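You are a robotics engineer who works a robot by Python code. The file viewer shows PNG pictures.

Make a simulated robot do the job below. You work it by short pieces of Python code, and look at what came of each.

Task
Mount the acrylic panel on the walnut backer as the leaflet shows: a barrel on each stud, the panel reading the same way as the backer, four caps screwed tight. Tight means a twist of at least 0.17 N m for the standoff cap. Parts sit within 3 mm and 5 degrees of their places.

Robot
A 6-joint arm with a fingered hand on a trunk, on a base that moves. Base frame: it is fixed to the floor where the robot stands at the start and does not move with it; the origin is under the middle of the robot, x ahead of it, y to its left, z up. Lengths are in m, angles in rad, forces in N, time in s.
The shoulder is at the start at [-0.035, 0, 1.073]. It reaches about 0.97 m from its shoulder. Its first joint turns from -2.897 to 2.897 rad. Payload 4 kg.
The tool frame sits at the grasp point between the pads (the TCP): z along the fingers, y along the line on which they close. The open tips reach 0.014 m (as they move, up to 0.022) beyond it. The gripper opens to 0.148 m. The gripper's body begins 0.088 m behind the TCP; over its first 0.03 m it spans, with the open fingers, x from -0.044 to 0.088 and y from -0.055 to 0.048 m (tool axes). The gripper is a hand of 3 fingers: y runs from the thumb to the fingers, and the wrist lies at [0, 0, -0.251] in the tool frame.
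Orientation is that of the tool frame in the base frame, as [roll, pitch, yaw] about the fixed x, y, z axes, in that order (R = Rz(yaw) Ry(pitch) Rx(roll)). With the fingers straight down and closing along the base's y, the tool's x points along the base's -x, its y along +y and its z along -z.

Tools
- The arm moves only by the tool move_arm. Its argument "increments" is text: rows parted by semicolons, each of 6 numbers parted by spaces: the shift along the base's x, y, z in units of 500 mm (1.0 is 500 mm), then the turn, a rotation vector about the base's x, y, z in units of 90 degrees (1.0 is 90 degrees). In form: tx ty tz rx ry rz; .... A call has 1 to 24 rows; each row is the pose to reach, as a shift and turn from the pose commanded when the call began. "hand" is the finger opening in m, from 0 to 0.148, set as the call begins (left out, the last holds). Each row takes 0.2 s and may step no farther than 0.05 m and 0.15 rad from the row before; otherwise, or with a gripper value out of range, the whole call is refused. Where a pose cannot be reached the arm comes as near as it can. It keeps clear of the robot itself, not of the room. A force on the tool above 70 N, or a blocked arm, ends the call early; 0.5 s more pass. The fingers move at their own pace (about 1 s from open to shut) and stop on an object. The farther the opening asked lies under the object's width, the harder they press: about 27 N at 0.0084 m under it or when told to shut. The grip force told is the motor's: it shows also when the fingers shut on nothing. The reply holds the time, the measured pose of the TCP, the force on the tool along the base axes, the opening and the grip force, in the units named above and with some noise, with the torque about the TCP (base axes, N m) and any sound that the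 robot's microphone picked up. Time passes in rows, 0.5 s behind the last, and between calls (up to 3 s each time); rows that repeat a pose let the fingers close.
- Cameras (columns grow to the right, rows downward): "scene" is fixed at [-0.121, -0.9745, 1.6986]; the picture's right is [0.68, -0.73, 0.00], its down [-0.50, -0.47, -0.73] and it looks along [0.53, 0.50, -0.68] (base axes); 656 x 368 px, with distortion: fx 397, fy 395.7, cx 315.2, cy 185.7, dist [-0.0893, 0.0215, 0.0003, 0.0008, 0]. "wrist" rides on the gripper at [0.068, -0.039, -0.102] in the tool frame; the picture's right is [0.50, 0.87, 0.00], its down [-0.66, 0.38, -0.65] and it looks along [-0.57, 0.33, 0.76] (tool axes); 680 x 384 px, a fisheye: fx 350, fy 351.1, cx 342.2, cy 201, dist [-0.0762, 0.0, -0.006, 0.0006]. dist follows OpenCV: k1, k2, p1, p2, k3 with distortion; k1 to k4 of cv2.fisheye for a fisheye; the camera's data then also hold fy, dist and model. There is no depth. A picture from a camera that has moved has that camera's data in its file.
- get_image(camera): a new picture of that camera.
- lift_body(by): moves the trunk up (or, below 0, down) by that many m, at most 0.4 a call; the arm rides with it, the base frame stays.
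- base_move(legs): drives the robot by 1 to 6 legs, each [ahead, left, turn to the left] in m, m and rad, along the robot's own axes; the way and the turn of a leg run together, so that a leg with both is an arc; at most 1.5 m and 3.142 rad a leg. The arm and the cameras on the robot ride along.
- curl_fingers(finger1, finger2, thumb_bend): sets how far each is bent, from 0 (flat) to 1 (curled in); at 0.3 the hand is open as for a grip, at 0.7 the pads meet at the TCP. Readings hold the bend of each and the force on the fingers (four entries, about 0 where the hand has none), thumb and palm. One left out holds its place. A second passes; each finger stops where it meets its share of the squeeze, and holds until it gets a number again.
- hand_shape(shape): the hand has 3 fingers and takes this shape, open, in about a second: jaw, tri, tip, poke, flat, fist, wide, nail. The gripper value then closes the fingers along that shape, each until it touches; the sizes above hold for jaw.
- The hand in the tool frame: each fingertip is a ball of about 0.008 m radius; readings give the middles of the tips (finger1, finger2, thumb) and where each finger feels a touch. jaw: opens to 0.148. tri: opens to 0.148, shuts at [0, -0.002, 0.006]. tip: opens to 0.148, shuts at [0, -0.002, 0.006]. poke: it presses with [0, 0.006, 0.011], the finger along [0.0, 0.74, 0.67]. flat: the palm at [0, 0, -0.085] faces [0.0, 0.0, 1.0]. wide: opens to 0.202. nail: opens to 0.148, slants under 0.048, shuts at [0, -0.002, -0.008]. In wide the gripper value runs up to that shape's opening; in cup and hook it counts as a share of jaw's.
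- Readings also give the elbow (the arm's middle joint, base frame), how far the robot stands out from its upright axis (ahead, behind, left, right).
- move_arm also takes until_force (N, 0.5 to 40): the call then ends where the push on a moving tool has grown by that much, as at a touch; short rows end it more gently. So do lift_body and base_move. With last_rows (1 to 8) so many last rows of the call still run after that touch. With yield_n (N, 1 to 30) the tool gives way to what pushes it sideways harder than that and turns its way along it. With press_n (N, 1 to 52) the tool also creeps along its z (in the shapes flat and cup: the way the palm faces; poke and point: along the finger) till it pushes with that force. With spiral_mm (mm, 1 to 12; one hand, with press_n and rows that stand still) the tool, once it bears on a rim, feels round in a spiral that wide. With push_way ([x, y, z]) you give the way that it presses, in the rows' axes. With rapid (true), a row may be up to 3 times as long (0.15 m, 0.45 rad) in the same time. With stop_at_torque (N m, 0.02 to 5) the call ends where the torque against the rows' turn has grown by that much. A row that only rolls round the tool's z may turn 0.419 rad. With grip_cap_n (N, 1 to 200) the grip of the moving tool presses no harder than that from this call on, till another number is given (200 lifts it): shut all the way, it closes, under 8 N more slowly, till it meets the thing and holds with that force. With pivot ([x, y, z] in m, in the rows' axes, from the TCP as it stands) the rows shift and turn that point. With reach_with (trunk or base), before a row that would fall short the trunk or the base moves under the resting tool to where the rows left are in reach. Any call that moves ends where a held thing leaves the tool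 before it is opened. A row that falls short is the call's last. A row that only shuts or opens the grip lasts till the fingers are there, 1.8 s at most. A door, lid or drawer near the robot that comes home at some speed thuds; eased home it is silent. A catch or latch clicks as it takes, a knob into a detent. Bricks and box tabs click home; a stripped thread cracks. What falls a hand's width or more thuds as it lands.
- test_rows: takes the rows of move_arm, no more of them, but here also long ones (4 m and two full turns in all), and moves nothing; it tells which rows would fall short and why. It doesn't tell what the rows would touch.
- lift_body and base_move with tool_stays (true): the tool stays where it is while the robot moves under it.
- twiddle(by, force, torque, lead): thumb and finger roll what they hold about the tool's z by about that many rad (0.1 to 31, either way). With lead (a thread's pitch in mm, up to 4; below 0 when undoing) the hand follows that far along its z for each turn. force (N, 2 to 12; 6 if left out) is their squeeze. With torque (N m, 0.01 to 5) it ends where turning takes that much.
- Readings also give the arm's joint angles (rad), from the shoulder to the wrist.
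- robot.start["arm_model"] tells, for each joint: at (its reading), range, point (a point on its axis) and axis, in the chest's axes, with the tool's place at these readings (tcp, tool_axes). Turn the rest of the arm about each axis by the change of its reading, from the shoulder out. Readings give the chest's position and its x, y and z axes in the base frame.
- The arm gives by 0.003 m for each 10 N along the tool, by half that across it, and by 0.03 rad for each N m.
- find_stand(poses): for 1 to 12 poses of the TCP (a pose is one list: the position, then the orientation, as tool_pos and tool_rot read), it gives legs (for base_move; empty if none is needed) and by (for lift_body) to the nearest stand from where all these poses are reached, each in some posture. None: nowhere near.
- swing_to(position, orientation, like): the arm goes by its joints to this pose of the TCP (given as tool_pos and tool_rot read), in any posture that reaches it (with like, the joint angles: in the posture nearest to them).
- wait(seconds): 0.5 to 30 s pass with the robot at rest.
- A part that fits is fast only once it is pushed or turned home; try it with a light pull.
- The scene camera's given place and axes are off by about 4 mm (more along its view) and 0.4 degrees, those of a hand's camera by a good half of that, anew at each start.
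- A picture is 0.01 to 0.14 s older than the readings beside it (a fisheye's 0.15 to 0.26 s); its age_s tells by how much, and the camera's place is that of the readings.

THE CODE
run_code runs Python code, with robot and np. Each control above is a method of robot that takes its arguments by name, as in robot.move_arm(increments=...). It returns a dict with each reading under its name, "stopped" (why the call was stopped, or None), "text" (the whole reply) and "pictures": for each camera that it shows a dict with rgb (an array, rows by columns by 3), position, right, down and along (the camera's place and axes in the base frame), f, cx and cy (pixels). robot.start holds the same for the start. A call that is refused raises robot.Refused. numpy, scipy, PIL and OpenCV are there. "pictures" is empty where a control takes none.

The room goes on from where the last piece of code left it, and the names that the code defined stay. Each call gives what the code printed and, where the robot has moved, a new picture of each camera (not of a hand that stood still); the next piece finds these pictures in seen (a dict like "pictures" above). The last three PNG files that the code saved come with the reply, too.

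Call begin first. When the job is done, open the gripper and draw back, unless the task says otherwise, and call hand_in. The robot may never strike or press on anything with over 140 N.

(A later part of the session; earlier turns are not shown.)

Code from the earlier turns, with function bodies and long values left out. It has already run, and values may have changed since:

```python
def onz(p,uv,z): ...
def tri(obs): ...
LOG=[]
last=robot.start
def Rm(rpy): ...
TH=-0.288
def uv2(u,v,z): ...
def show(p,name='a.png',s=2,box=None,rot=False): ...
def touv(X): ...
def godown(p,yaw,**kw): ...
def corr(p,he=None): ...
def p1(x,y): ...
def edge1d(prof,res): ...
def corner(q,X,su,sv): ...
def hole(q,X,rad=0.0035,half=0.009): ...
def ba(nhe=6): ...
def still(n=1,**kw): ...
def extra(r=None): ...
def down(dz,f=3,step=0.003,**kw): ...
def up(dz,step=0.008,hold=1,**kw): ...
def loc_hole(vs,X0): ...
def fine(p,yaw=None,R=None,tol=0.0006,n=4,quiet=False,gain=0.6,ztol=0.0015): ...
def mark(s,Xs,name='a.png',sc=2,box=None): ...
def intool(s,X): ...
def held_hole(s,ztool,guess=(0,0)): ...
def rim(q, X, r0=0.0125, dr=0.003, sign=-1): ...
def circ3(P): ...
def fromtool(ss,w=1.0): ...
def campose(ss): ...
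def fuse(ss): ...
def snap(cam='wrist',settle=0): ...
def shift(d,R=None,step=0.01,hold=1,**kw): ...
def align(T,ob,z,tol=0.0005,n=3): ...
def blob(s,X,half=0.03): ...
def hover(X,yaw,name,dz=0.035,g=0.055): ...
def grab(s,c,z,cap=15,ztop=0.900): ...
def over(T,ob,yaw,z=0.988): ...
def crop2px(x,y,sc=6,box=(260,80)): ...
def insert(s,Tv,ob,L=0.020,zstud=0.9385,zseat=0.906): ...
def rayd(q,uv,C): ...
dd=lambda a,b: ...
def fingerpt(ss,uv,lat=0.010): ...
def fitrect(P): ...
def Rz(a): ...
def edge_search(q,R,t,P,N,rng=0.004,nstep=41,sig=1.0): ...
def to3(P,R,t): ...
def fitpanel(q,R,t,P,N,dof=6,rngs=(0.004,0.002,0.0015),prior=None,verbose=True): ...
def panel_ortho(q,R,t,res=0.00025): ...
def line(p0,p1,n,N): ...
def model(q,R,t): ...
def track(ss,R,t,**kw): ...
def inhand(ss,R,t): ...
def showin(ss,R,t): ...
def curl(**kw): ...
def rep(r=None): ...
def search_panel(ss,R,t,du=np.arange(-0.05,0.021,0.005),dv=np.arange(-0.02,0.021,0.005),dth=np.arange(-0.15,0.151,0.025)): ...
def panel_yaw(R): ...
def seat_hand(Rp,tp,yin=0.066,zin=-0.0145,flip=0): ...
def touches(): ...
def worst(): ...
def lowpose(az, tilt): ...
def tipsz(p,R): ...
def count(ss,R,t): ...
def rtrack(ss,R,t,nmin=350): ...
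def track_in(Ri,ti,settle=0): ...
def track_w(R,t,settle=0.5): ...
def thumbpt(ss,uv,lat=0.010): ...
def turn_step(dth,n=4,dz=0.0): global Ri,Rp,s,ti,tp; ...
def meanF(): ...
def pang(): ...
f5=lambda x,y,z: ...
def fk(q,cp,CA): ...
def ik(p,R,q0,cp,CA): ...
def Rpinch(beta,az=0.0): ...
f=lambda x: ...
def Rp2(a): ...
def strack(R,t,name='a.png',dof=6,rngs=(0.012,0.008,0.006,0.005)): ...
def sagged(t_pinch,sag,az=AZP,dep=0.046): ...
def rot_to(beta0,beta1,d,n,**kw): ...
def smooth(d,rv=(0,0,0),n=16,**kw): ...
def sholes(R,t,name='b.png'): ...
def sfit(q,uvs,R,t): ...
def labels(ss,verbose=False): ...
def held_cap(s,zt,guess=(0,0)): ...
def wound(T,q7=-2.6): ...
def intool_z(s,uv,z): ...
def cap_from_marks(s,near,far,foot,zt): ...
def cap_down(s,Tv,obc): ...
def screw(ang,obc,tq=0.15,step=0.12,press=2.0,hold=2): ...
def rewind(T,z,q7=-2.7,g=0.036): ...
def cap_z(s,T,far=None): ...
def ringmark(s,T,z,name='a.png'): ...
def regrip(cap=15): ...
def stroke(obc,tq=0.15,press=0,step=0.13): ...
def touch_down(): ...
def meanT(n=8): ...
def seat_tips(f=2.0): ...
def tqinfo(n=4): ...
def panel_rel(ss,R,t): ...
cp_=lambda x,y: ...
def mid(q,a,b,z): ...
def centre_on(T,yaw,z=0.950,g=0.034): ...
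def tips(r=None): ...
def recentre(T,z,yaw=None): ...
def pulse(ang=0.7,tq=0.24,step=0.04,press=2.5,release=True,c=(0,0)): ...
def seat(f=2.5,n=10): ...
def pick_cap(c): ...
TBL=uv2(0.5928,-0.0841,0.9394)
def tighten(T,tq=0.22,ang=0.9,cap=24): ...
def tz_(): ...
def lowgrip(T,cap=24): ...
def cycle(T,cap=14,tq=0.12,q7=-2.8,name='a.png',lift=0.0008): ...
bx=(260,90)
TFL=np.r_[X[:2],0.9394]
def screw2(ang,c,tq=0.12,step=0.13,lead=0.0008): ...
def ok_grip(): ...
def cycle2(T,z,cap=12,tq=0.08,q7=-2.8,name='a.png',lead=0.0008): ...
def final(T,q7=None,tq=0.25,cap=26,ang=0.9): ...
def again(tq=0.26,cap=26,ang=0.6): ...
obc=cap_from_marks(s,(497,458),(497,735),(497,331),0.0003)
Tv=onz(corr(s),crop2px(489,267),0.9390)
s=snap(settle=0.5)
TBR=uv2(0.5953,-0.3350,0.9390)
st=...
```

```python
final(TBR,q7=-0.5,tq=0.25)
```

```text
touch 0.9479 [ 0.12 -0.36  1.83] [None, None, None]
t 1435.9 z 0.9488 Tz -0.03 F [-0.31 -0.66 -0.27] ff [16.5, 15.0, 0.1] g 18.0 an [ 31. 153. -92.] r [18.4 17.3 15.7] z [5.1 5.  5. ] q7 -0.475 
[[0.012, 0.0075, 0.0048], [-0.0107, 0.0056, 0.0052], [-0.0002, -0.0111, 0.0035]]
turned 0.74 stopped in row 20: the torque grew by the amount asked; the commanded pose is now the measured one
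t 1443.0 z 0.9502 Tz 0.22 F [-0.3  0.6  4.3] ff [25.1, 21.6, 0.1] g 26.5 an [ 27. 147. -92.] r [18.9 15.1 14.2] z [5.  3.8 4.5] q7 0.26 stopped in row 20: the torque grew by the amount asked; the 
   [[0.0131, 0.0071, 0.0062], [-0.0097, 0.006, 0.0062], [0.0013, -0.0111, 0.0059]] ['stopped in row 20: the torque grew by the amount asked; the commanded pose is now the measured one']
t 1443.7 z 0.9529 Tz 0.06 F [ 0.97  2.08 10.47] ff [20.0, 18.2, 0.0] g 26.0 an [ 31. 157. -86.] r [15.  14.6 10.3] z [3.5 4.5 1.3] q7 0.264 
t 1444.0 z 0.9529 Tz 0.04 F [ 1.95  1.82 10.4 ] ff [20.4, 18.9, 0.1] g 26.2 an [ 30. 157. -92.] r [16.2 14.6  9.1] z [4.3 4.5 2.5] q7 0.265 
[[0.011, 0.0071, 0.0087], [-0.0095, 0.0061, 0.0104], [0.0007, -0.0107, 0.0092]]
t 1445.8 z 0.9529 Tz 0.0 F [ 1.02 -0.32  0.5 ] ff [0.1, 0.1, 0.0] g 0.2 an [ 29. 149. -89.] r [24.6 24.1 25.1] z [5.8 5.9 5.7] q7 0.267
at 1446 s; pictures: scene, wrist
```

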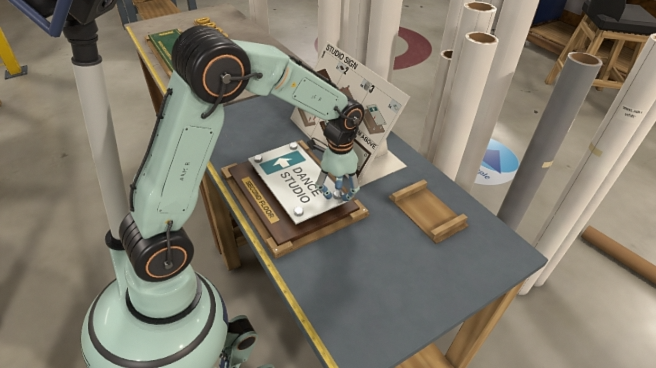

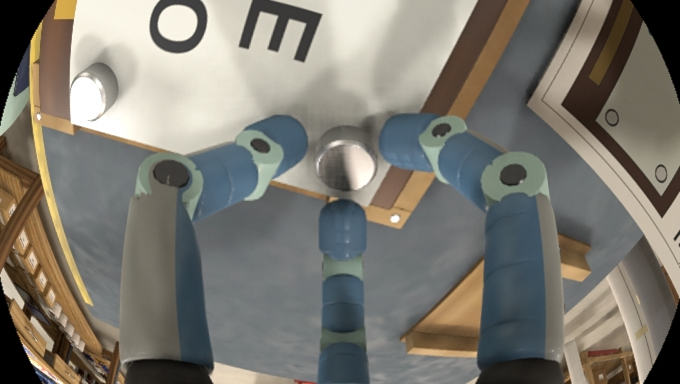

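```python
def lowseat(T,lift=0.0005):
    still(2,hand=0.036); recentre(T,0.9505); still(3,hand=0.030)
    for i in range(12):
        shift([0,0,-0.0005],hold=2)
        if meanF()[2]>1.0 or any(z is not None and z>0.012 for z in tz_()): break
    print('touch',last['tool_pos'][2],meanF(),tz_())
    shift([0,0,lift],hold=2)
lowseat(TBR,0.0003); again(tq=0.26)
```

```text
touch 0.949 [ 0.42 -0.4   5.62] [0.0151, None, None]
t 1452.0 z 0.9496 Tz 0.02 F [-4.57 -0.21 10.17] ff [26.1, 21.8, 0.0] g 26.0 an [ 29. 162. -92.] r [18.3 11.3 10.1] z [7.1 4.8 3.6] q7 0.272 
[[0.0151, 0.0079, 0.0086], [-0.007, 0.0066, 0.0111], [-0.0001, -0.0086, 0.0053]]
turned 0.34 stopped in row 10: the torque grew by the amount asked; the commanded pose is now the measured one
t 1455.7 z 0.9505 Tz 0.24 F [-1.8 -2.3  0.7] ff [29.4, 25.5, 0.1] g 25.7 an [ 21. 147. -96.] r [20.1  9.5  8.5] z [6.7 5.2 3.3] q7 0.609 stopped in row 10: the torque grew by the amount asked; the 
   [[0.0164, 0.0071, 0.0091], [-0.0052, 0.0084, 0.0115], [0.0011, -0.008, 0.0078]] ['stopped in row 10: the torque grew by the amount asked; the commanded pose is now the measured one']
t 1456.4 z 0.9511 Tz 0.06 F [-2.38 -1.3   1.63] ff [0.0, 0.0, 0.0] g 21.4 an [ 145. -140.  -90.] r [18.3 11.4  7.5] z [-8.9  0.8  4.5] q7 0.611 
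t 1457.2 z 0.9527 Tz 0.02 F [-5.73 -1.62  6.67] ff [16.8, 0.0, 0.0] g 5.7 an [ 144. -157.  -91.] r [ 8.4 11.3  9.7] z [0.2 5.9 4.7] q7 0.613 
[[-0.007, 0.0013, 0.0055], None, None]
t 1460.1 z 0.9539 Tz 0.0 F [-0.88 -0.41  1.73] ff [0.7, 0.0, 0.0] g 0.1 an [ 28. 149. -92.] r [24.9 23.9 22.8] z [6.  6.6 7. ] q7 0.607
at 1460 s; pictures: scene, wrist
```

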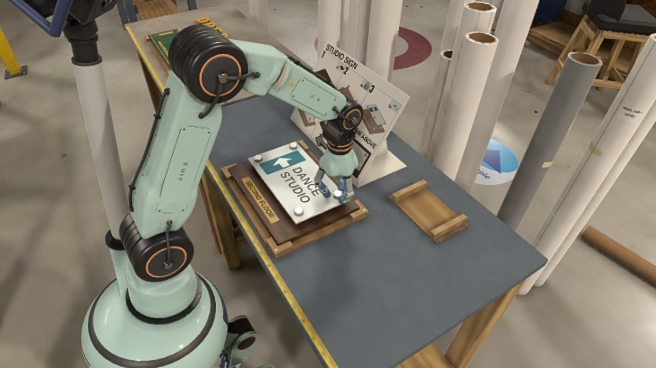

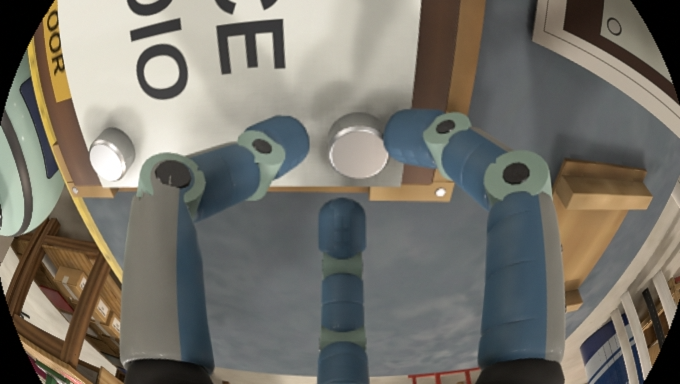

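```python
still(3,hand=0.042); up(0.012,step=0.004); tips()
y=wound(TBR,-1.6); godown(np.r_[TBR[:2],0.972],y,quiet=True); sA=snap(settle=0.6); ringmark(sA,TBR,0.945,'a.png')
godown(np.r_[TBR[:2],0.972],y-np.pi,quiet=True); sB=snap(settle=0.6); ringmark(sB,TBR,0.945,'b.png'); print(last['joint angles'])
```

```text
t 1462.1 z 0.9629 Tz 0.02 F [-0.4  0.9  0. ] ff [0.1, 0.0, 0.0] g 0.0 an [ 30. 151. -89.] r [29.1 28.9 28.9] z [5.8 6.6 5.5] q7 0.613 
[-0.099, 0.197, 0.0, 1.874, -0.019, 0.897, 1.555]
at 1474 s; pictures: scene, wrist, a.png, b.png
```

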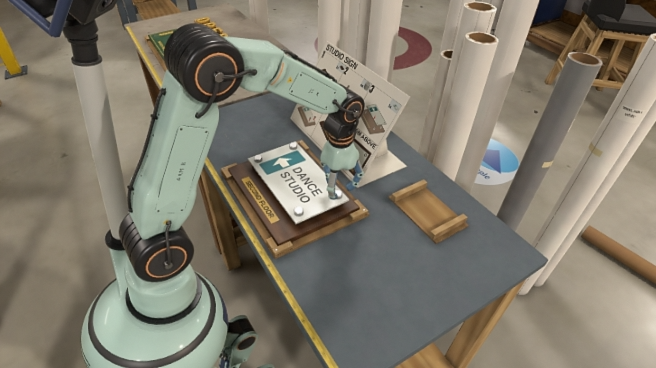

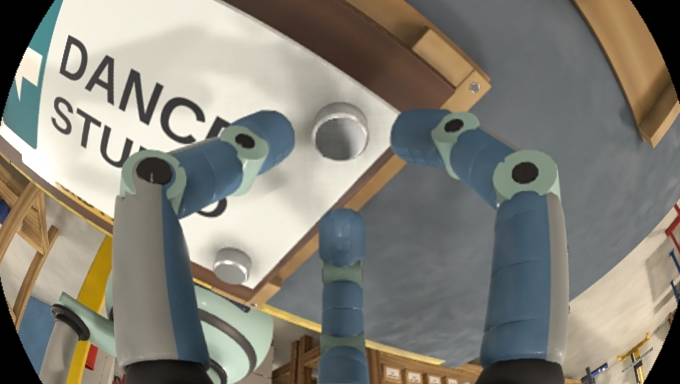

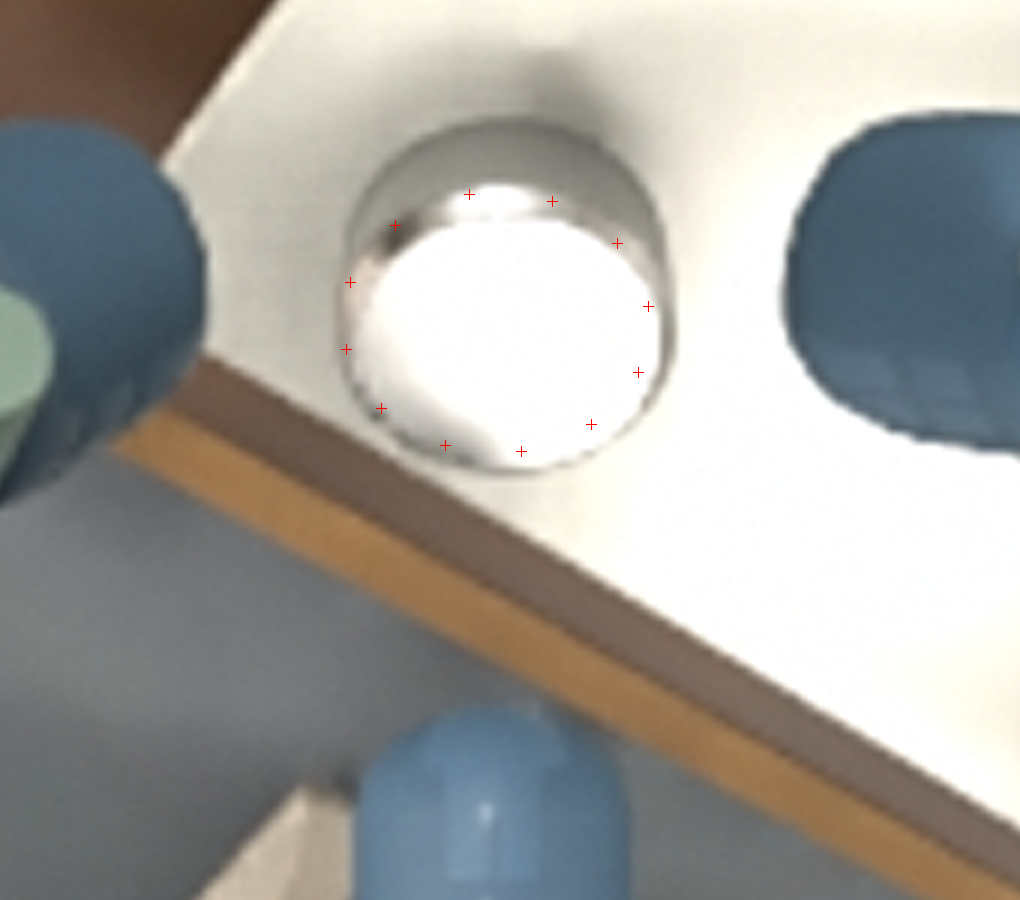

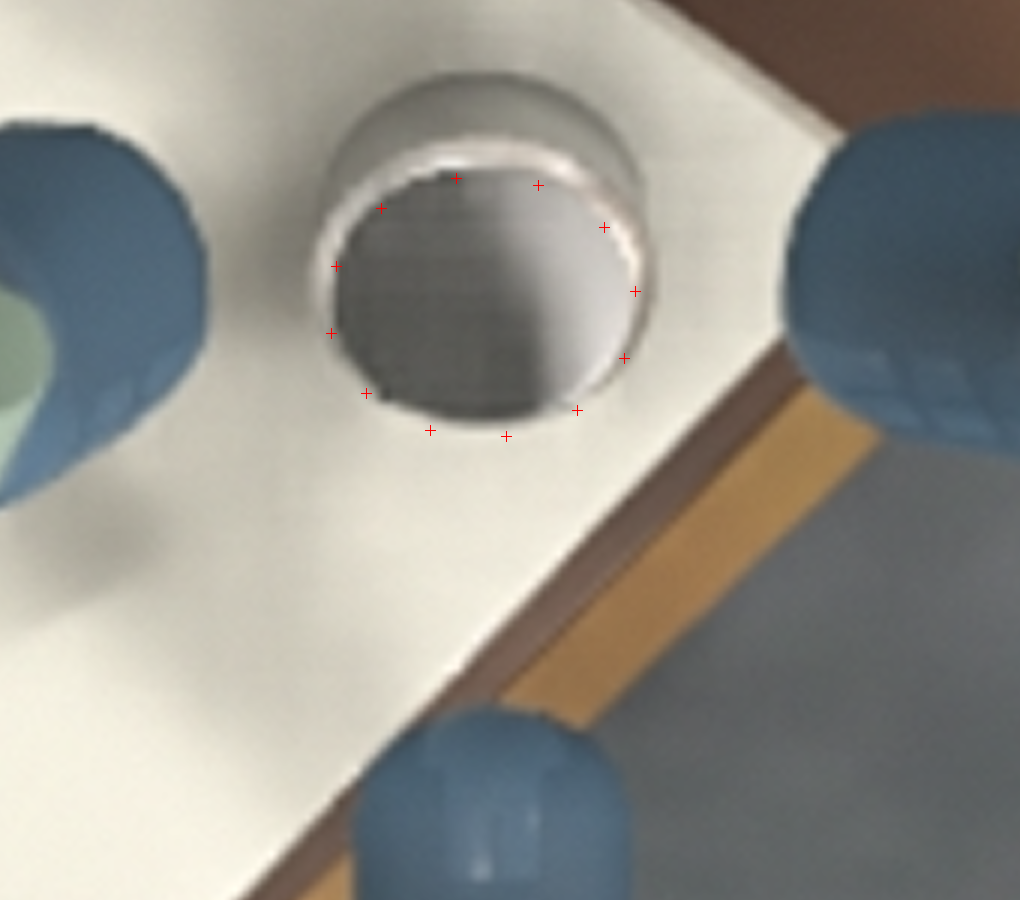

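```python
X,res=tri([(corr(sA),crop2px(508,340,box=bx)),(corr(sB),crop2px(483,293,box=bx))]); print(touv(X),res)
TBR=np.r_[X[:2],0.939]
def goodgrip(T,cap=24):
    still(2,hand=0.038)
    if last['tool_pos'][2]<0.953: up(0.004,step=0.004)
    print(recentre(T,0.956)*1000); print(recentre(T,0.9515)*1000); still(3,hand=0.030)
    for i in range(14):
        shift([0,0,-0.0005],hold=2)
        if meanF()[2]>0.9 or any(z is not None and z>0.012 for z in tz_()): break
    print('touch',i,last['tool_pos'][2],meanF(),tz_())
    for k in range(3):
        shift([0,0,0.0005],hold=2)
        still(4,hand=0.0,grip_cap_n=cap); tips(); print('   ',tz_())
        ft=np.array(last['fingertips']); r=np.hypot(ft[:,0],ft[:,1])
        if r.mean()>0.0155 and r.min()>0.0135 and abs(meanF()[2])<3 and max(z or 0 for z in tz_())<0.008: return True
        still(3,hand=0.030)
    return False
g=goodgrip(TBR); print(g)
s=snap(); ringmark(s,TBR,0.945,'a.png')
```

```text
[ 0.5961 -0.3339  0.9447] [array([-1.1,  0. ]), array([-1.1,  0. ])]
[  1.5613   1.7663 -15.8257]
[ 0.0363 -0.5576 -5.4557]
touch 8 0.9485 [0.21 0.41 2.04] [None, None, None]
t 1487.3 z 0.9483 Tz -0.02 F [0.06 0.36 1.37] ff [14.4, 14.6, 0.0] g 16.9 an [ 33. 153. -91.] r [14.  15.2 14.3] z [5.4 4.9 4.8] q7 1.557 
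    [0.0081, 0.0053, 0.0048]
t 1491.1 z 0.9474 Tz 0.01 F [-0.35  0.76  1.95] ff [17.8, 17.2, 0.0] g 24.0 an [ 33. 150. -90.] r [14.1 13.8 14.6] z [4.6 6.2 4.5] q7 1.557 
    [0.0061, 0.0078, 0.0057]
t 1494.6 z 0.9484 Tz -0.01 F [ 0.05  0.07 -0.12] ff [14.0, 14.4, 0.1] g 16.7 an [ 31. 150. -90.] r [17.4 17.5 16.9] z [4.8 5.7 4.7] q7 1.559 
    [0.004, 0.0046, 0.0057]
True
at 1495 s; pictures: scene, wrist, a.png
```

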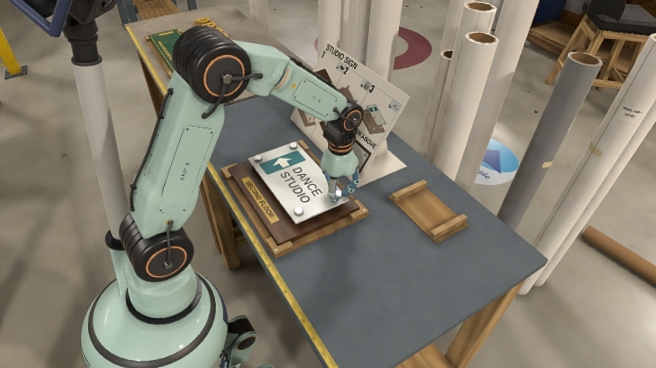

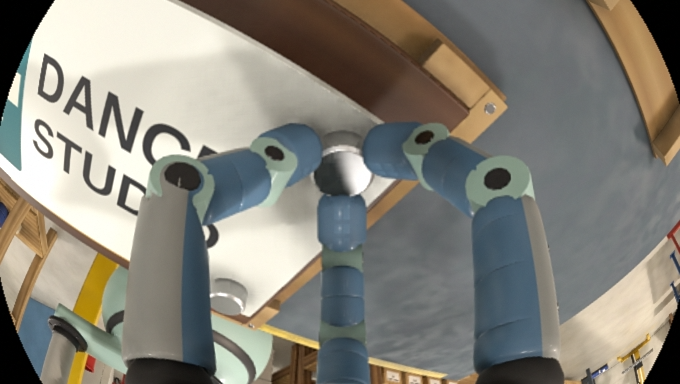

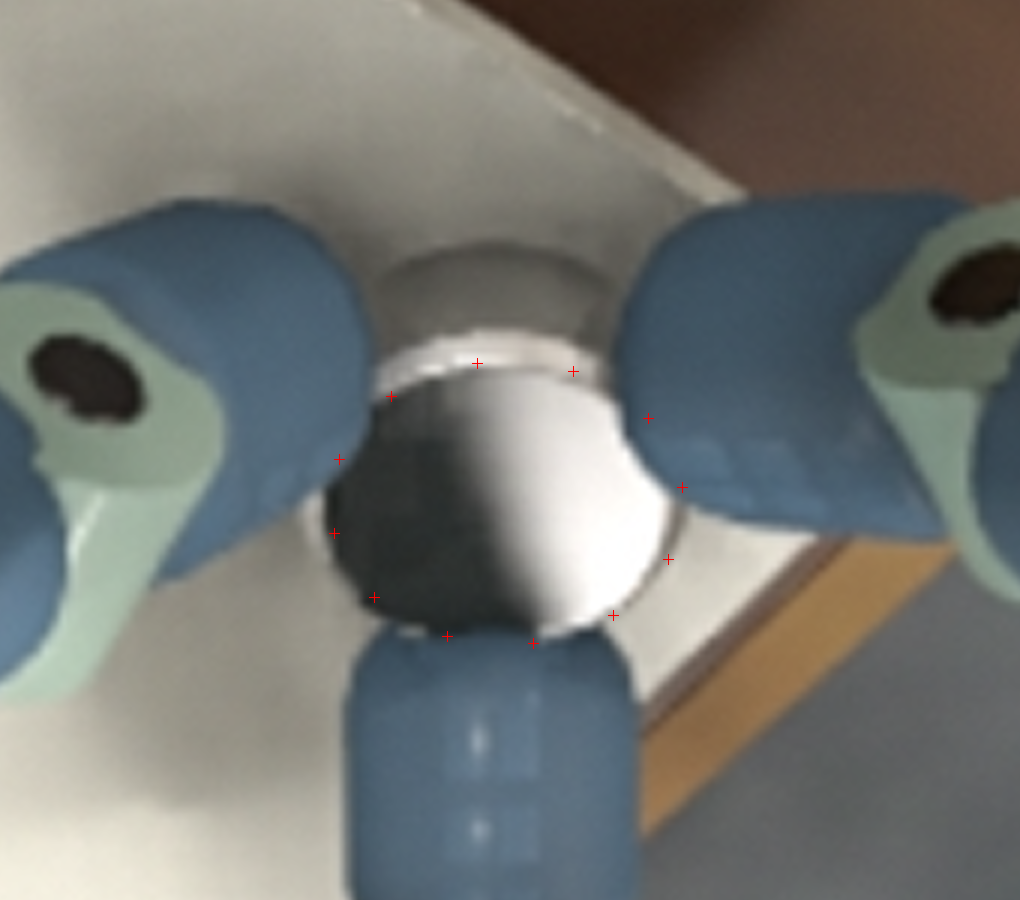

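```python
c=circ3(last['fingertips'])[0]
st,T0=pulse(ang=0.7,tq=0.26,step=0.04,press=2.5,release=True,c=c*0.5); print(touches())
```

```text
turned 0.30 stopped in row 9: the torque grew by the amount asked; the commanded pose is now the measured one
t 1497.6 z 0.948 Tz 0.28 F [-0.5  0.1  0.8] ff [23.2, 22.5, 0.1] g 24.0 an [ 27. 138. -90.] r [16.9 17.1 16.9] z [4.9 5.3 4.7] q7 1.866 stopped in row 9: the torque grew by the amount asked; the c
   [[0.0115, 0.0048, 0.0048], [-0.009, 0.0087, 0.005], [0.0002, -0.0122, 0.004]] ['stopped in row 9: the torque grew by the amount asked; the commanded pose is now the measured one']
t 1498.3 z 0.948 Tz 0.26 F [-0.75 -0.32  0.67] ff [21.8, 23.5, 0.0] g 24.5 an [ 36. 143. -90.] r [17.3 16.9 16.9] z [5.6 4.6 4.7] q7 1.864 
t 1499.2 z 0.9477 Tz -0.01 F [-0.43 -0.37  0.25] ff [0.1, 0.1, 0.0] g 0.1 an [ 32. 143. -91.] r [20.6 20.2 19.2] z [4.7 5.3 4.3] q7 1.873 
[None, None, None]
at 1499 s; pictures: scene, wrist
```

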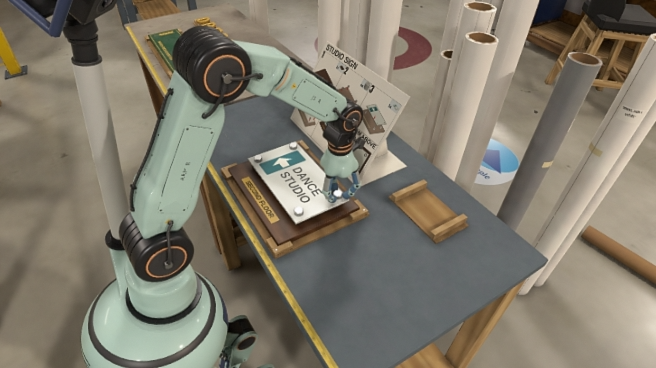

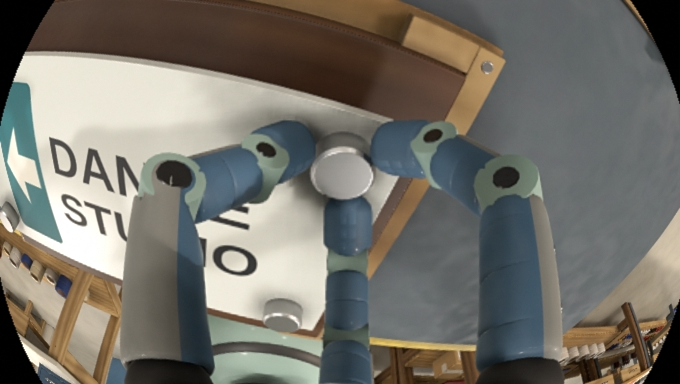

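```python
def visit(T,q7=-0.8):
    still(2,hand=0.038); up(0.004,step=0.002); still(2,hand=0.042); up(0.028,step=0.008)
    y=wound(T,q7); godown(np.r_[T[:2],0.98],y,quiet=True); godown(np.r_[T[:2],0.965],y,quiet=True)
    s=snap(settle=0.6); B,sc=blob(s,np.r_[T[:2],0.9447],half=0.02); c,rad,e=rim(corr(s),np.r_[T[:2],0.9447],r0=0.0115,dr=0.002)
    print('blob',(B-T)[:2]*1000,sc,'rim',(c-T)[:2]*1000,rad); ringmark(s,T,0.9447,'a.png'); return s
TFR2=uv2(0.4757,-0.3355,0.939)
s=visit(TFR2)
g=goodgrip(TFR2); print(g)
if g:
    c=circ3(last['fingertips'])[0]
    st,T0=pulse(ang=0.6,tq=0.24,step=0.04,press=2.5,release=True,c=c*0.5); print(touches())
```

```text
blob [0.5681 1.9176] 1.4681888 rim [0.5701 0.5617] 0.011882473274409978
[ 1.7967 -0.608  -9.3422]
[-1.1392  0.7632 -3.7433]
touch 7 0.948 [ 0.48 -0.36  1.56] [None, None, None]
t 1521.9 z 0.9471 Tz 0.0 F [-0.06 -0.89  0.82] ff [21.9, 21.6, 0.1] g 23.8 an [ 31. 152. -88.] r [14.4 13.6 14.5] z [4.8 5.  5.4] q7 -0.745 
    [0.0043, 0.0055, 0.0052]
t 1526.6 z 0.9482 Tz 0.02 F [-0.5  -0.74  0.1 ] ff [20.6, 18.3, 0.0] g 24.3 an [ 29. 152. -91.] r [18.4 16.4 16.5] z [4.8 5.6 6.2] q7 -0.745 
    [0.0048, 0.0046, 0.0047]
True
turned 0.60 None
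t 1531.3 z 0.9491 Tz 0.06 F [-12.6   8.1   2.6] ff [19.2, 0.0, 0.1] g 23.9 an [  23. -131.  -90.] r [15.3 13.5 13.5] z [ 4.4 -2.5  3.3] q7 -0.147 
   [[0.0098, 0.0052, 0.0053], None, [-0.002, -0.0085, 0.0025]] []
t 1531.6 z 0.9492 Tz 0.1 F [-12.42   8.06   2.32] ff [20.2, 0.0, 0.1] g 24.0 an [  23. -131.  -89.] r [15.3 13.5 11.6] z [ 4.4 -2.   2.8] q7 -0.147 
t 1533.2 z 0.9479 Tz -0.05 F [-4.17  3.14  2.41] ff [0.3, 1.7, 0.0] g 0.0 an [  34. -157.  -91.] r [19.8 15.8 16.7] z [ 5.2 -1.9  3. ] q7 -0.145 
[None, [-0.0097, -0.0032, 0.0036], None]
at 1533 s; pictures: scene, wrist, a.png
```

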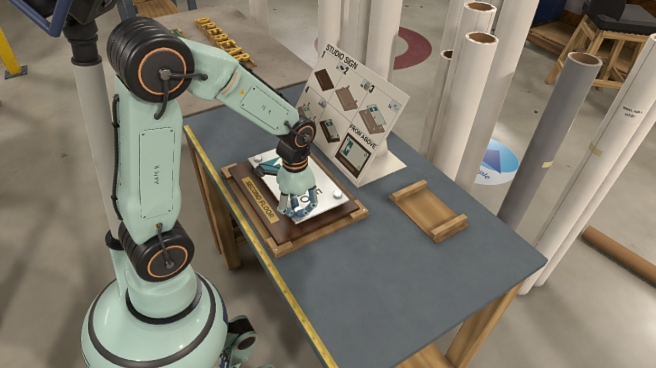

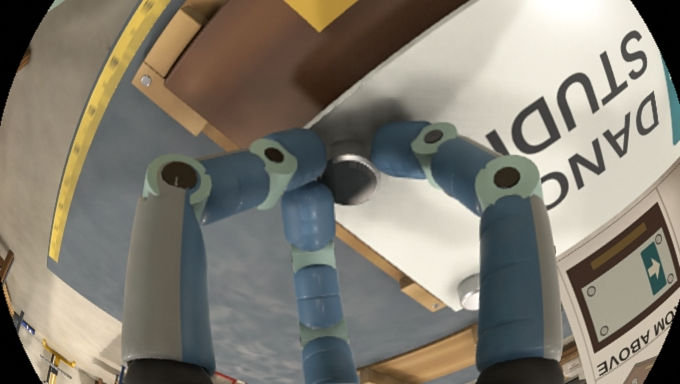

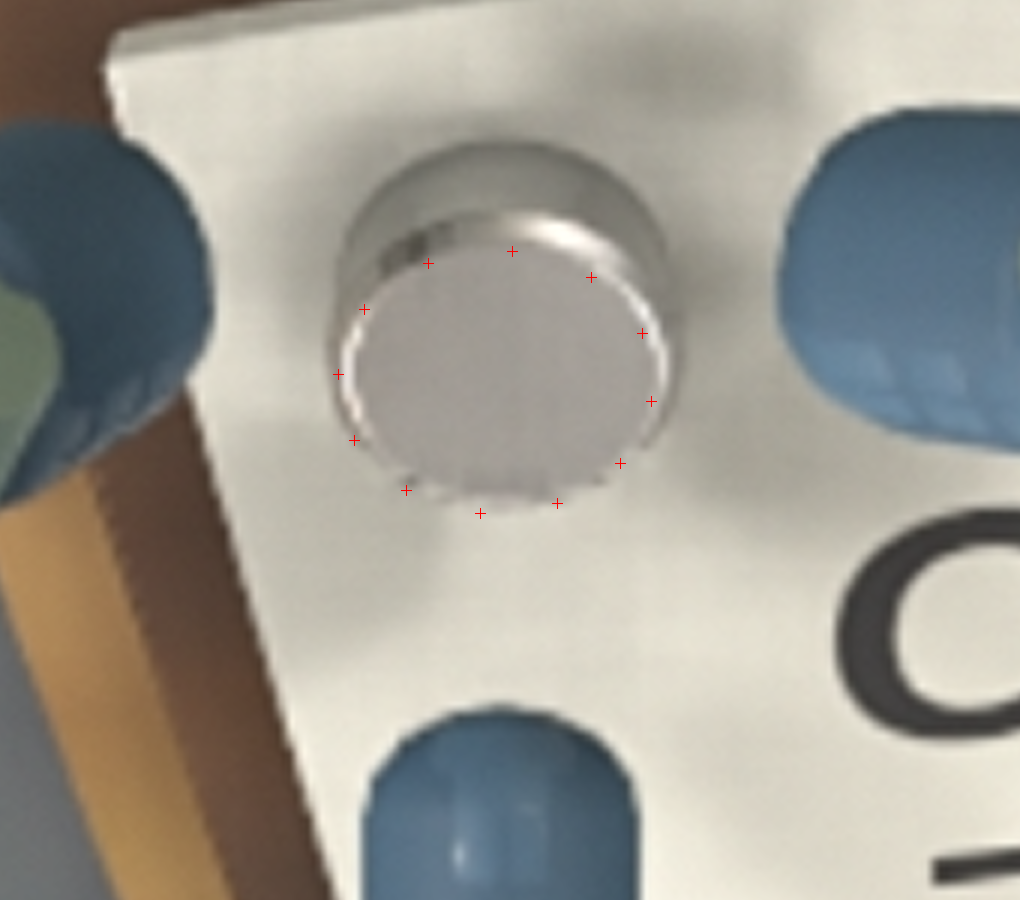

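```python
still(4,hand=0.040); tips(); up(0.003,step=0.003,hold=2); tips()
s=visit(TFR2,q7=-0.25); tips()
```

```text
t 1535.2 z 0.9476 Tz 0.02 F [-0.17 -0.11  1.27] ff [0.4, 0.2, 0.1] g 0.1 an [ 31. 150. -90.] r [27.9 27.8 28.2] z [6.2 5.1 5.6] q7 -0.155 
t 1535.9 z 0.9496 Tz 0.05 F [0.14 0.13 0.15] ff [0.0, 0.0, 0.1] g 0.0 an [ 31. 150. -90.] r [27.9 27.8 28.2] z [6.2 5.1 5.6] q7 -0.159 
blob [-8.8953 -3.6226] 2.971566 rim [0.0332 0.9451] 0.011156564258086137
t 1541.9 z 0.9666 Tz 0.01 F [-0.16 -0.11  0.3 ] ff [0.0, 0.1, 0.1] g 0.1 an [ 30. 151. -90.] r [28.5 28.2 29.9] z [5.8 6.2 6.1] q7 -0.201
at 1542 s; pictures: scene, wrist, a.png
```

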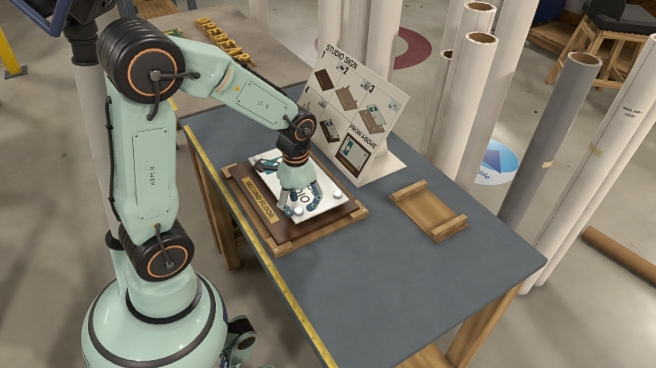

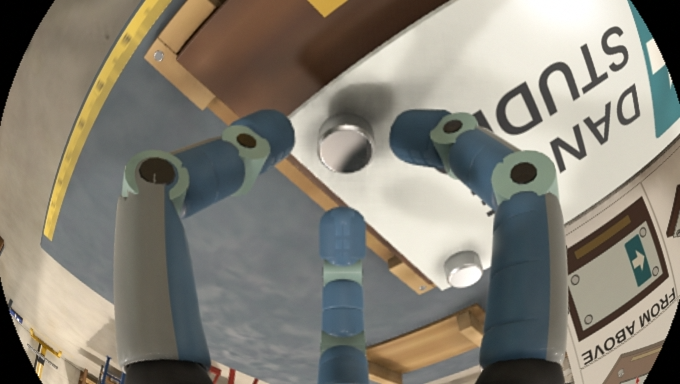

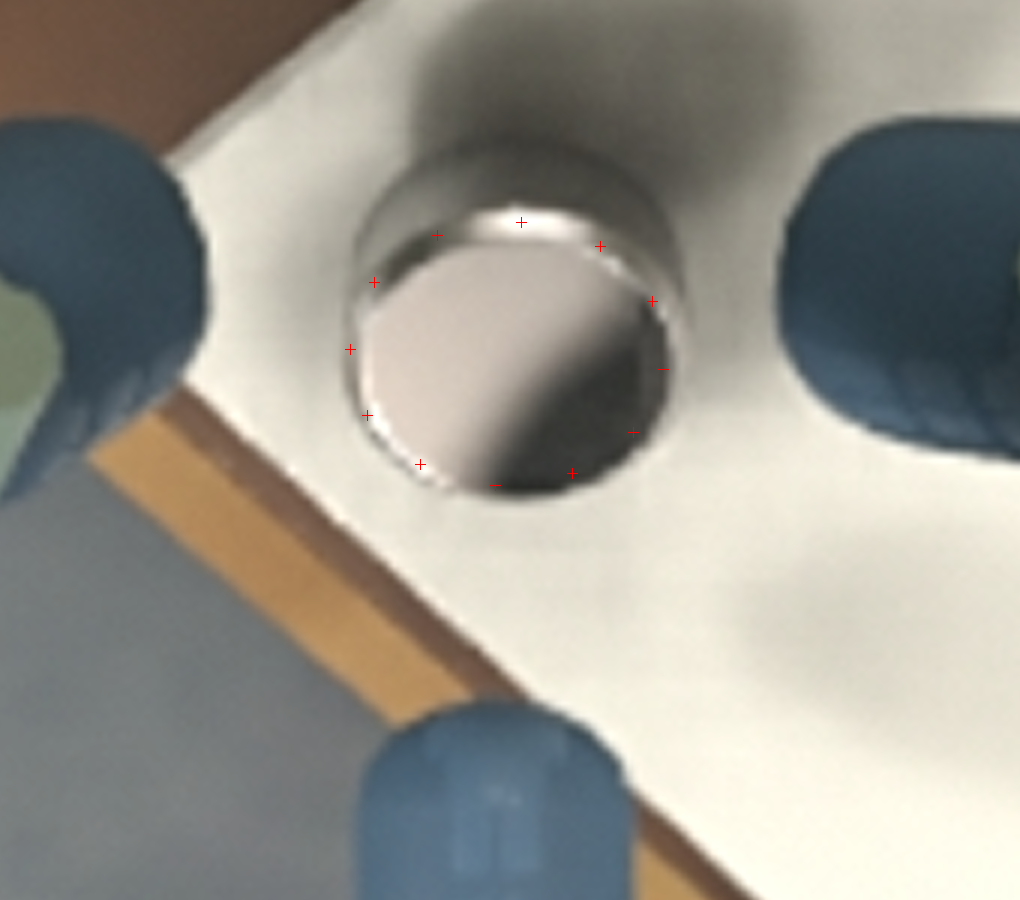

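```python
g=goodgrip(TFR2,cap=23); print(g)
if g:
    c=circ3(last['fingertips'])[0]
    st,T0=pulse(ang=0.36,tq=0.21,step=0.04,press=2.5,release=True,c=c*0.5); print(touches())
```

```text
[  1.125    0.2717 -10.74  ]
[-0.0038 -0.5953 -3.7946]
touch 6 0.9479 [ 0.5  -0.23  1.58] [None, None, None]
t 1553.7 z 0.9479 Tz 0.0 F [-0.07  0.63  0.29] ff [21.2, 20.0, 0.0] g 22.6 an [ 28. 149. -92.] r [16.4 15.8 14.6] z [4.9 4.5 5. ] q7 -0.202 
    [0.0054, 0.0044, 0.005]
True
turned 0.23 stopped in row 7: the torque grew by the amount asked; the commanded pose is now the measured one
t 1556.1 z 0.9474 Tz 0.24 F [0.  0.2 0.1] ff [19.8, 22.7, 0.0] g 22.7 an [ 18. 140. -90.] r [15.7 14.3 12.9] z [4.8 5.4 4.9] q7 0.024 stopped in row 7: the torque grew by the amount asked; the c
   [[0.0117, 0.006, 0.0103], [-0.0105, 0.0087, 0.0074], [0.0001, -0.012, 0.0057]] ['stopped in row 7: the torque grew by the amount asked; the commanded pose is now the measured one']
t 1556.5 z 0.9475 Tz 0.28 F [-0.6  -0.28  0.54] ff [20.2, 23.9, 0.0] g 22.9 an [ 19. 145. -90.] r [14.3 14.7 12.9] z [5.2 5.  4.9] q7 0.026 
t 1557.7 z 0.9475 Tz -0.04 F [-0.43 -0.15  0.91] ff [0.0, 0.0, 0.1] g 0.1 an [ 30. 150. -91.] r [23.3 24.1 23.5] z [4.8 5.3 5.8] q7 0.038 
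[None, None, None]
at 1558 s; pictures: scene, wrist
```

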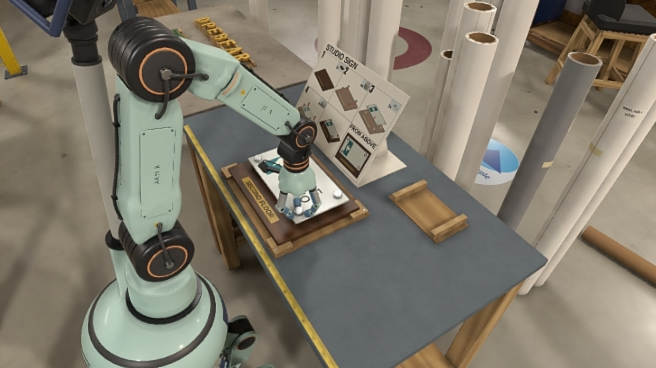

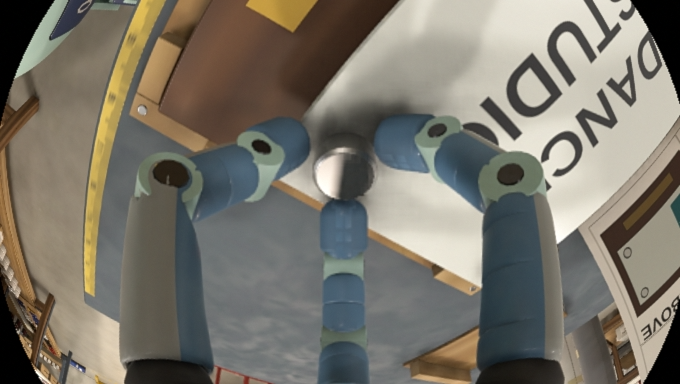

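```python
for nm,T,q in (('BL',TBL,-0.7),('FL',TFL,0.6)):
    print('==',nm)
    s=visit(T,q7=q); ringmark(s,T,0.9447,nm+'.png')
    g=goodgrip(T,cap=23); print(g)
    if g:
        c=circ3(last['fingertips'])[0]
        st,T0=pulse(ang=0.36,tq=0.21,step=0.04,press=2.5,release=True,c=c*0.5); print(touches())
        if not st or np.linalg.norm(meanF())>3: break
```

```text
== BL
blob [-2.0063 -1.4916] 3.8905728 rim [-1.2417 -0.2276] 0.011144119150681643
[ 0.8933  2.291  -9.3219]
[-1.4666 -0.5326 -5.2633]
touch 5 0.9484 [-0.19 -0.07  0.92] [None, None, None]
t 1576.4 z 0.9474 Tz -0.01 F [ 0.07 -0.11  0.31] ff [19.6, 18.4, 0.0] g 22.6 an [ 29. 146. -89.] r [14.8 14.3 16.1] z [5.  4.6 5.5] q7 -0.578 
    [0.0058, 0.006, 0.0056]
t 1580.0 z 0.9484 Tz 0.04 F [-0.04  0.31  0.17] ff [15.2, 13.1, 0.1] g 16.1 an [ 30. 153. -89.] r [17.7 16.6 17.6] z [5.9 5.2 5.7] q7 -0.581 
    [0.0056, 0.005, 0.0054]
True
turned 0.33 stopped in row 9: the torque grew by the amount asked; the commanded pose is now the measured one
t 1583.2 z 0.9479 Tz 0.22 F [-0.4  0.6  1.4] ff [21.8, 21.9, 0.0] g 22.8 an [ 23. 137. -88.] r [16.9 16.4 16.9] z [6.5 4.  4.3] q7 -0.248 stopped in row 9: the torque grew by the amount asked; the c
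   [[0.0115, 0.005, 0.006], [-0.0097, 0.007, 0.0041], [0.0, -0.0132, 0.0052]] ['stopped in row 9: the torque grew by the amount asked; the commanded pose is now the measured one']
t 1583.9 z 0.9479 Tz 0.28 F [0.54 0.51 0.81] ff [20.9, 22.1, 0.1] g 23.2 an [ 29. 145. -88.] r [17.6 15.8 16.9] z [5.7 4.9 4.3] q7 -0.248 
t 1585.2 z 0.9477 Tz 0.03 F [0.35 0.33 0.92] ff [0.0, 0.0, 0.0] g 0.1 an [ 32. 148. -91.] r [22.4 21.5 22.3] z [6.6 5.5 6.1] q7 -0.241 
[None, None, None]
== FL
blob [1.5269 1.6336] 2.9387462 rim [1.2883 0.983 ] 0.011634934673076431
[-1.8444  0.0714 -8.8493]
[-0.6593  0.4551 -5.2059]
touch 7 0.9477 [0.15 0.18 1.96] [None, None, None]
t 1605.3 z 0.9479 Tz 0.0 F [-0.68  0.09  0.81] ff [18.9, 20.2, 0.0] g 23.4 an [ 28. 152. -92.] r [16.7 16.8 15.1] z [5.2 4.3 3. ] q7 0.784 
    [0.0043, 0.0054, 0.0054]
True
turned 0.29 stopped in row 9: the torque grew by the amount asked; the commanded pose is now the measured one
t 1608.4 z 0.9463 Tz 0.19 F [-2.2  1.1  0.6] ff [20.5, 23.0, 0.0] g 22.9 an [ 27. 142. -92.] r [14.7 16.9 15.1] z [3.7 4.8 3. ] q7 1.075 stopped in row 9: the torque grew by the amount asked; the c
   [[0.0103, 0.0073, 0.004], [-0.0112, 0.0076, 0.0046], [0.0003, -0.0111, 0.0042]] ['stopped in row 9: the torque grew by the amount asked; the commanded pose is now the measured one']
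t 1608.7 z 0.9463 Tz 0.2 F [-1.22  1.05  0.53] ff [20.5, 22.8, 0.1] g 23.5 an [ 27. 142. -92.] r [14.7 16.9 15.1] z [3.7 4.8 3. ] q7 1.075 
t 1610.1 z 0.9467 Tz 0.01 F [-0.04  0.26  1.58] ff [0.1, 0.2, 0.0] g 0.0 an [ 28. 148. -90.] r [22.5 22.5 23.3] z [5.4 5.  4.8] q7 1.08 
[None, None, None]
at 1610 s; pictures: scene, wrist, BL.png, a.png, FL.png
```

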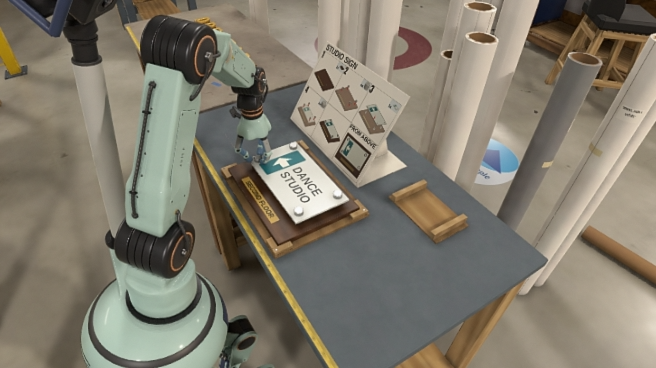

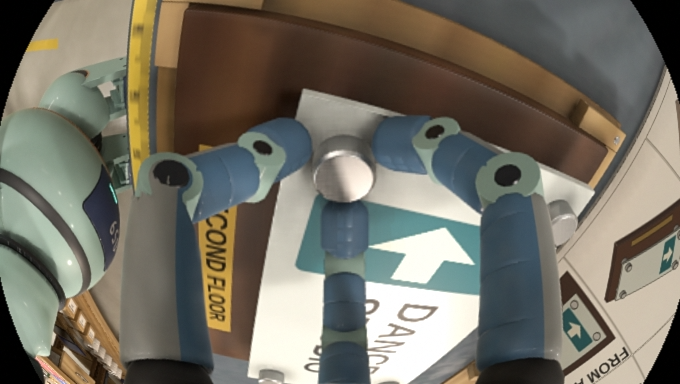

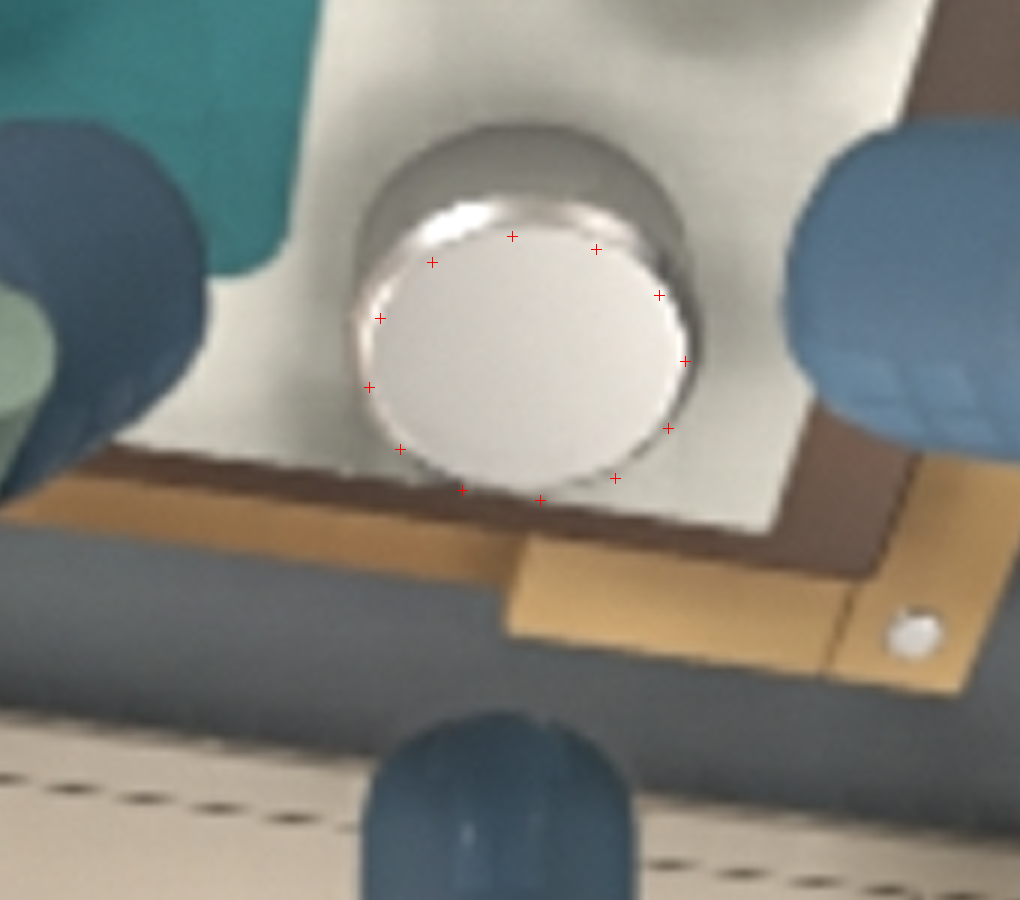

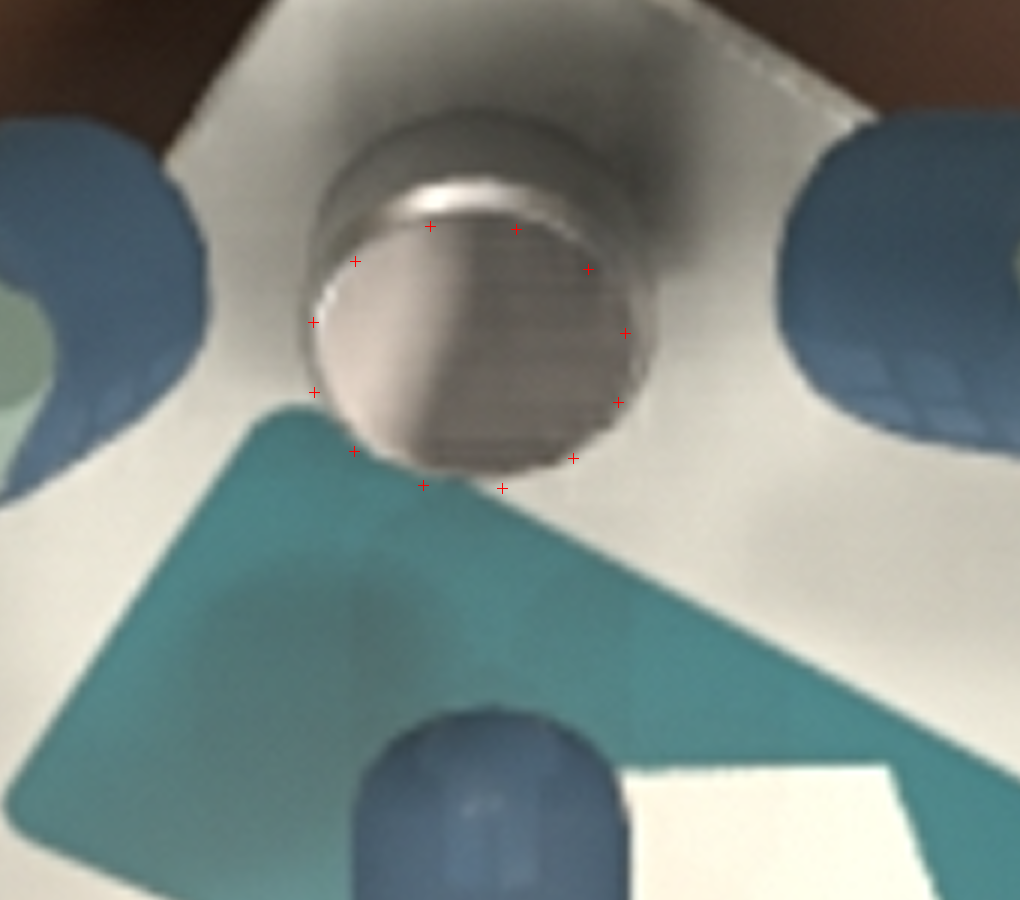

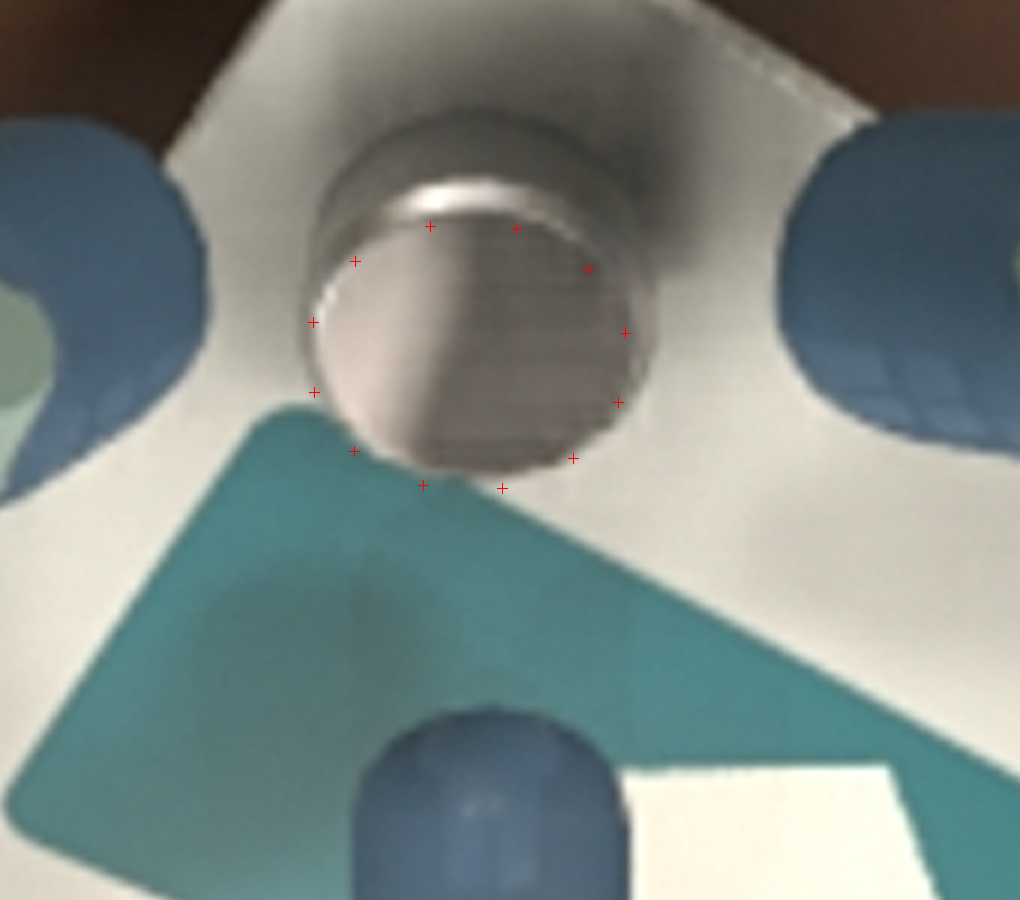

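```python
still(2,hand=0.038); up(0.004,step=0.002); still(2,hand=0.045); up(0.06,step=0.01)
still(3,hand=0.14,grip_cap_n=200)
# camera on the robot's side of the sign, looking away from the robot
P=uv2(0.50,-0.21,1.10); yv=TH+np.pi+np.radians(30)*-1
godown(P,yv,quiet=True); s=snap(settle=0.6); print(s['along'],last['joint angles'])
show(s,'a.png',2,rot=True)
res_=track_w(Rp2(0.0095),uv2(0.5339,-0.210,0.932))
snd=[(r['t'],l) for r in LOG for l in r['text'].split('\n') if any(w in l.lower() for w in('sound','crack','click','thud','heard'))]
print(snd)
print('max force',max((np.linalg.norm(r['wrist_force']),r['t']) for r in LOG if r.get('wrist_force')))
```

```text
[ 0.6289 -0.1853 -0.755 ] [-0.496, -0.068, 0.0, 1.861, -0.089, 1.201, -0.524]
  panel n 929 t [ 0.5331 -0.2105  0.9311] rpy [ 0.0024 -0.0052 -3.1284]
  in hand t [-29.9713  15.7606 169.3695] rot [ 0.0067 -0.0034  2.605 ]
[]
max force (np.float64(23.840721465593276), 1161.3)
at 1620 s; pictures: scene, wrist, a.png
```

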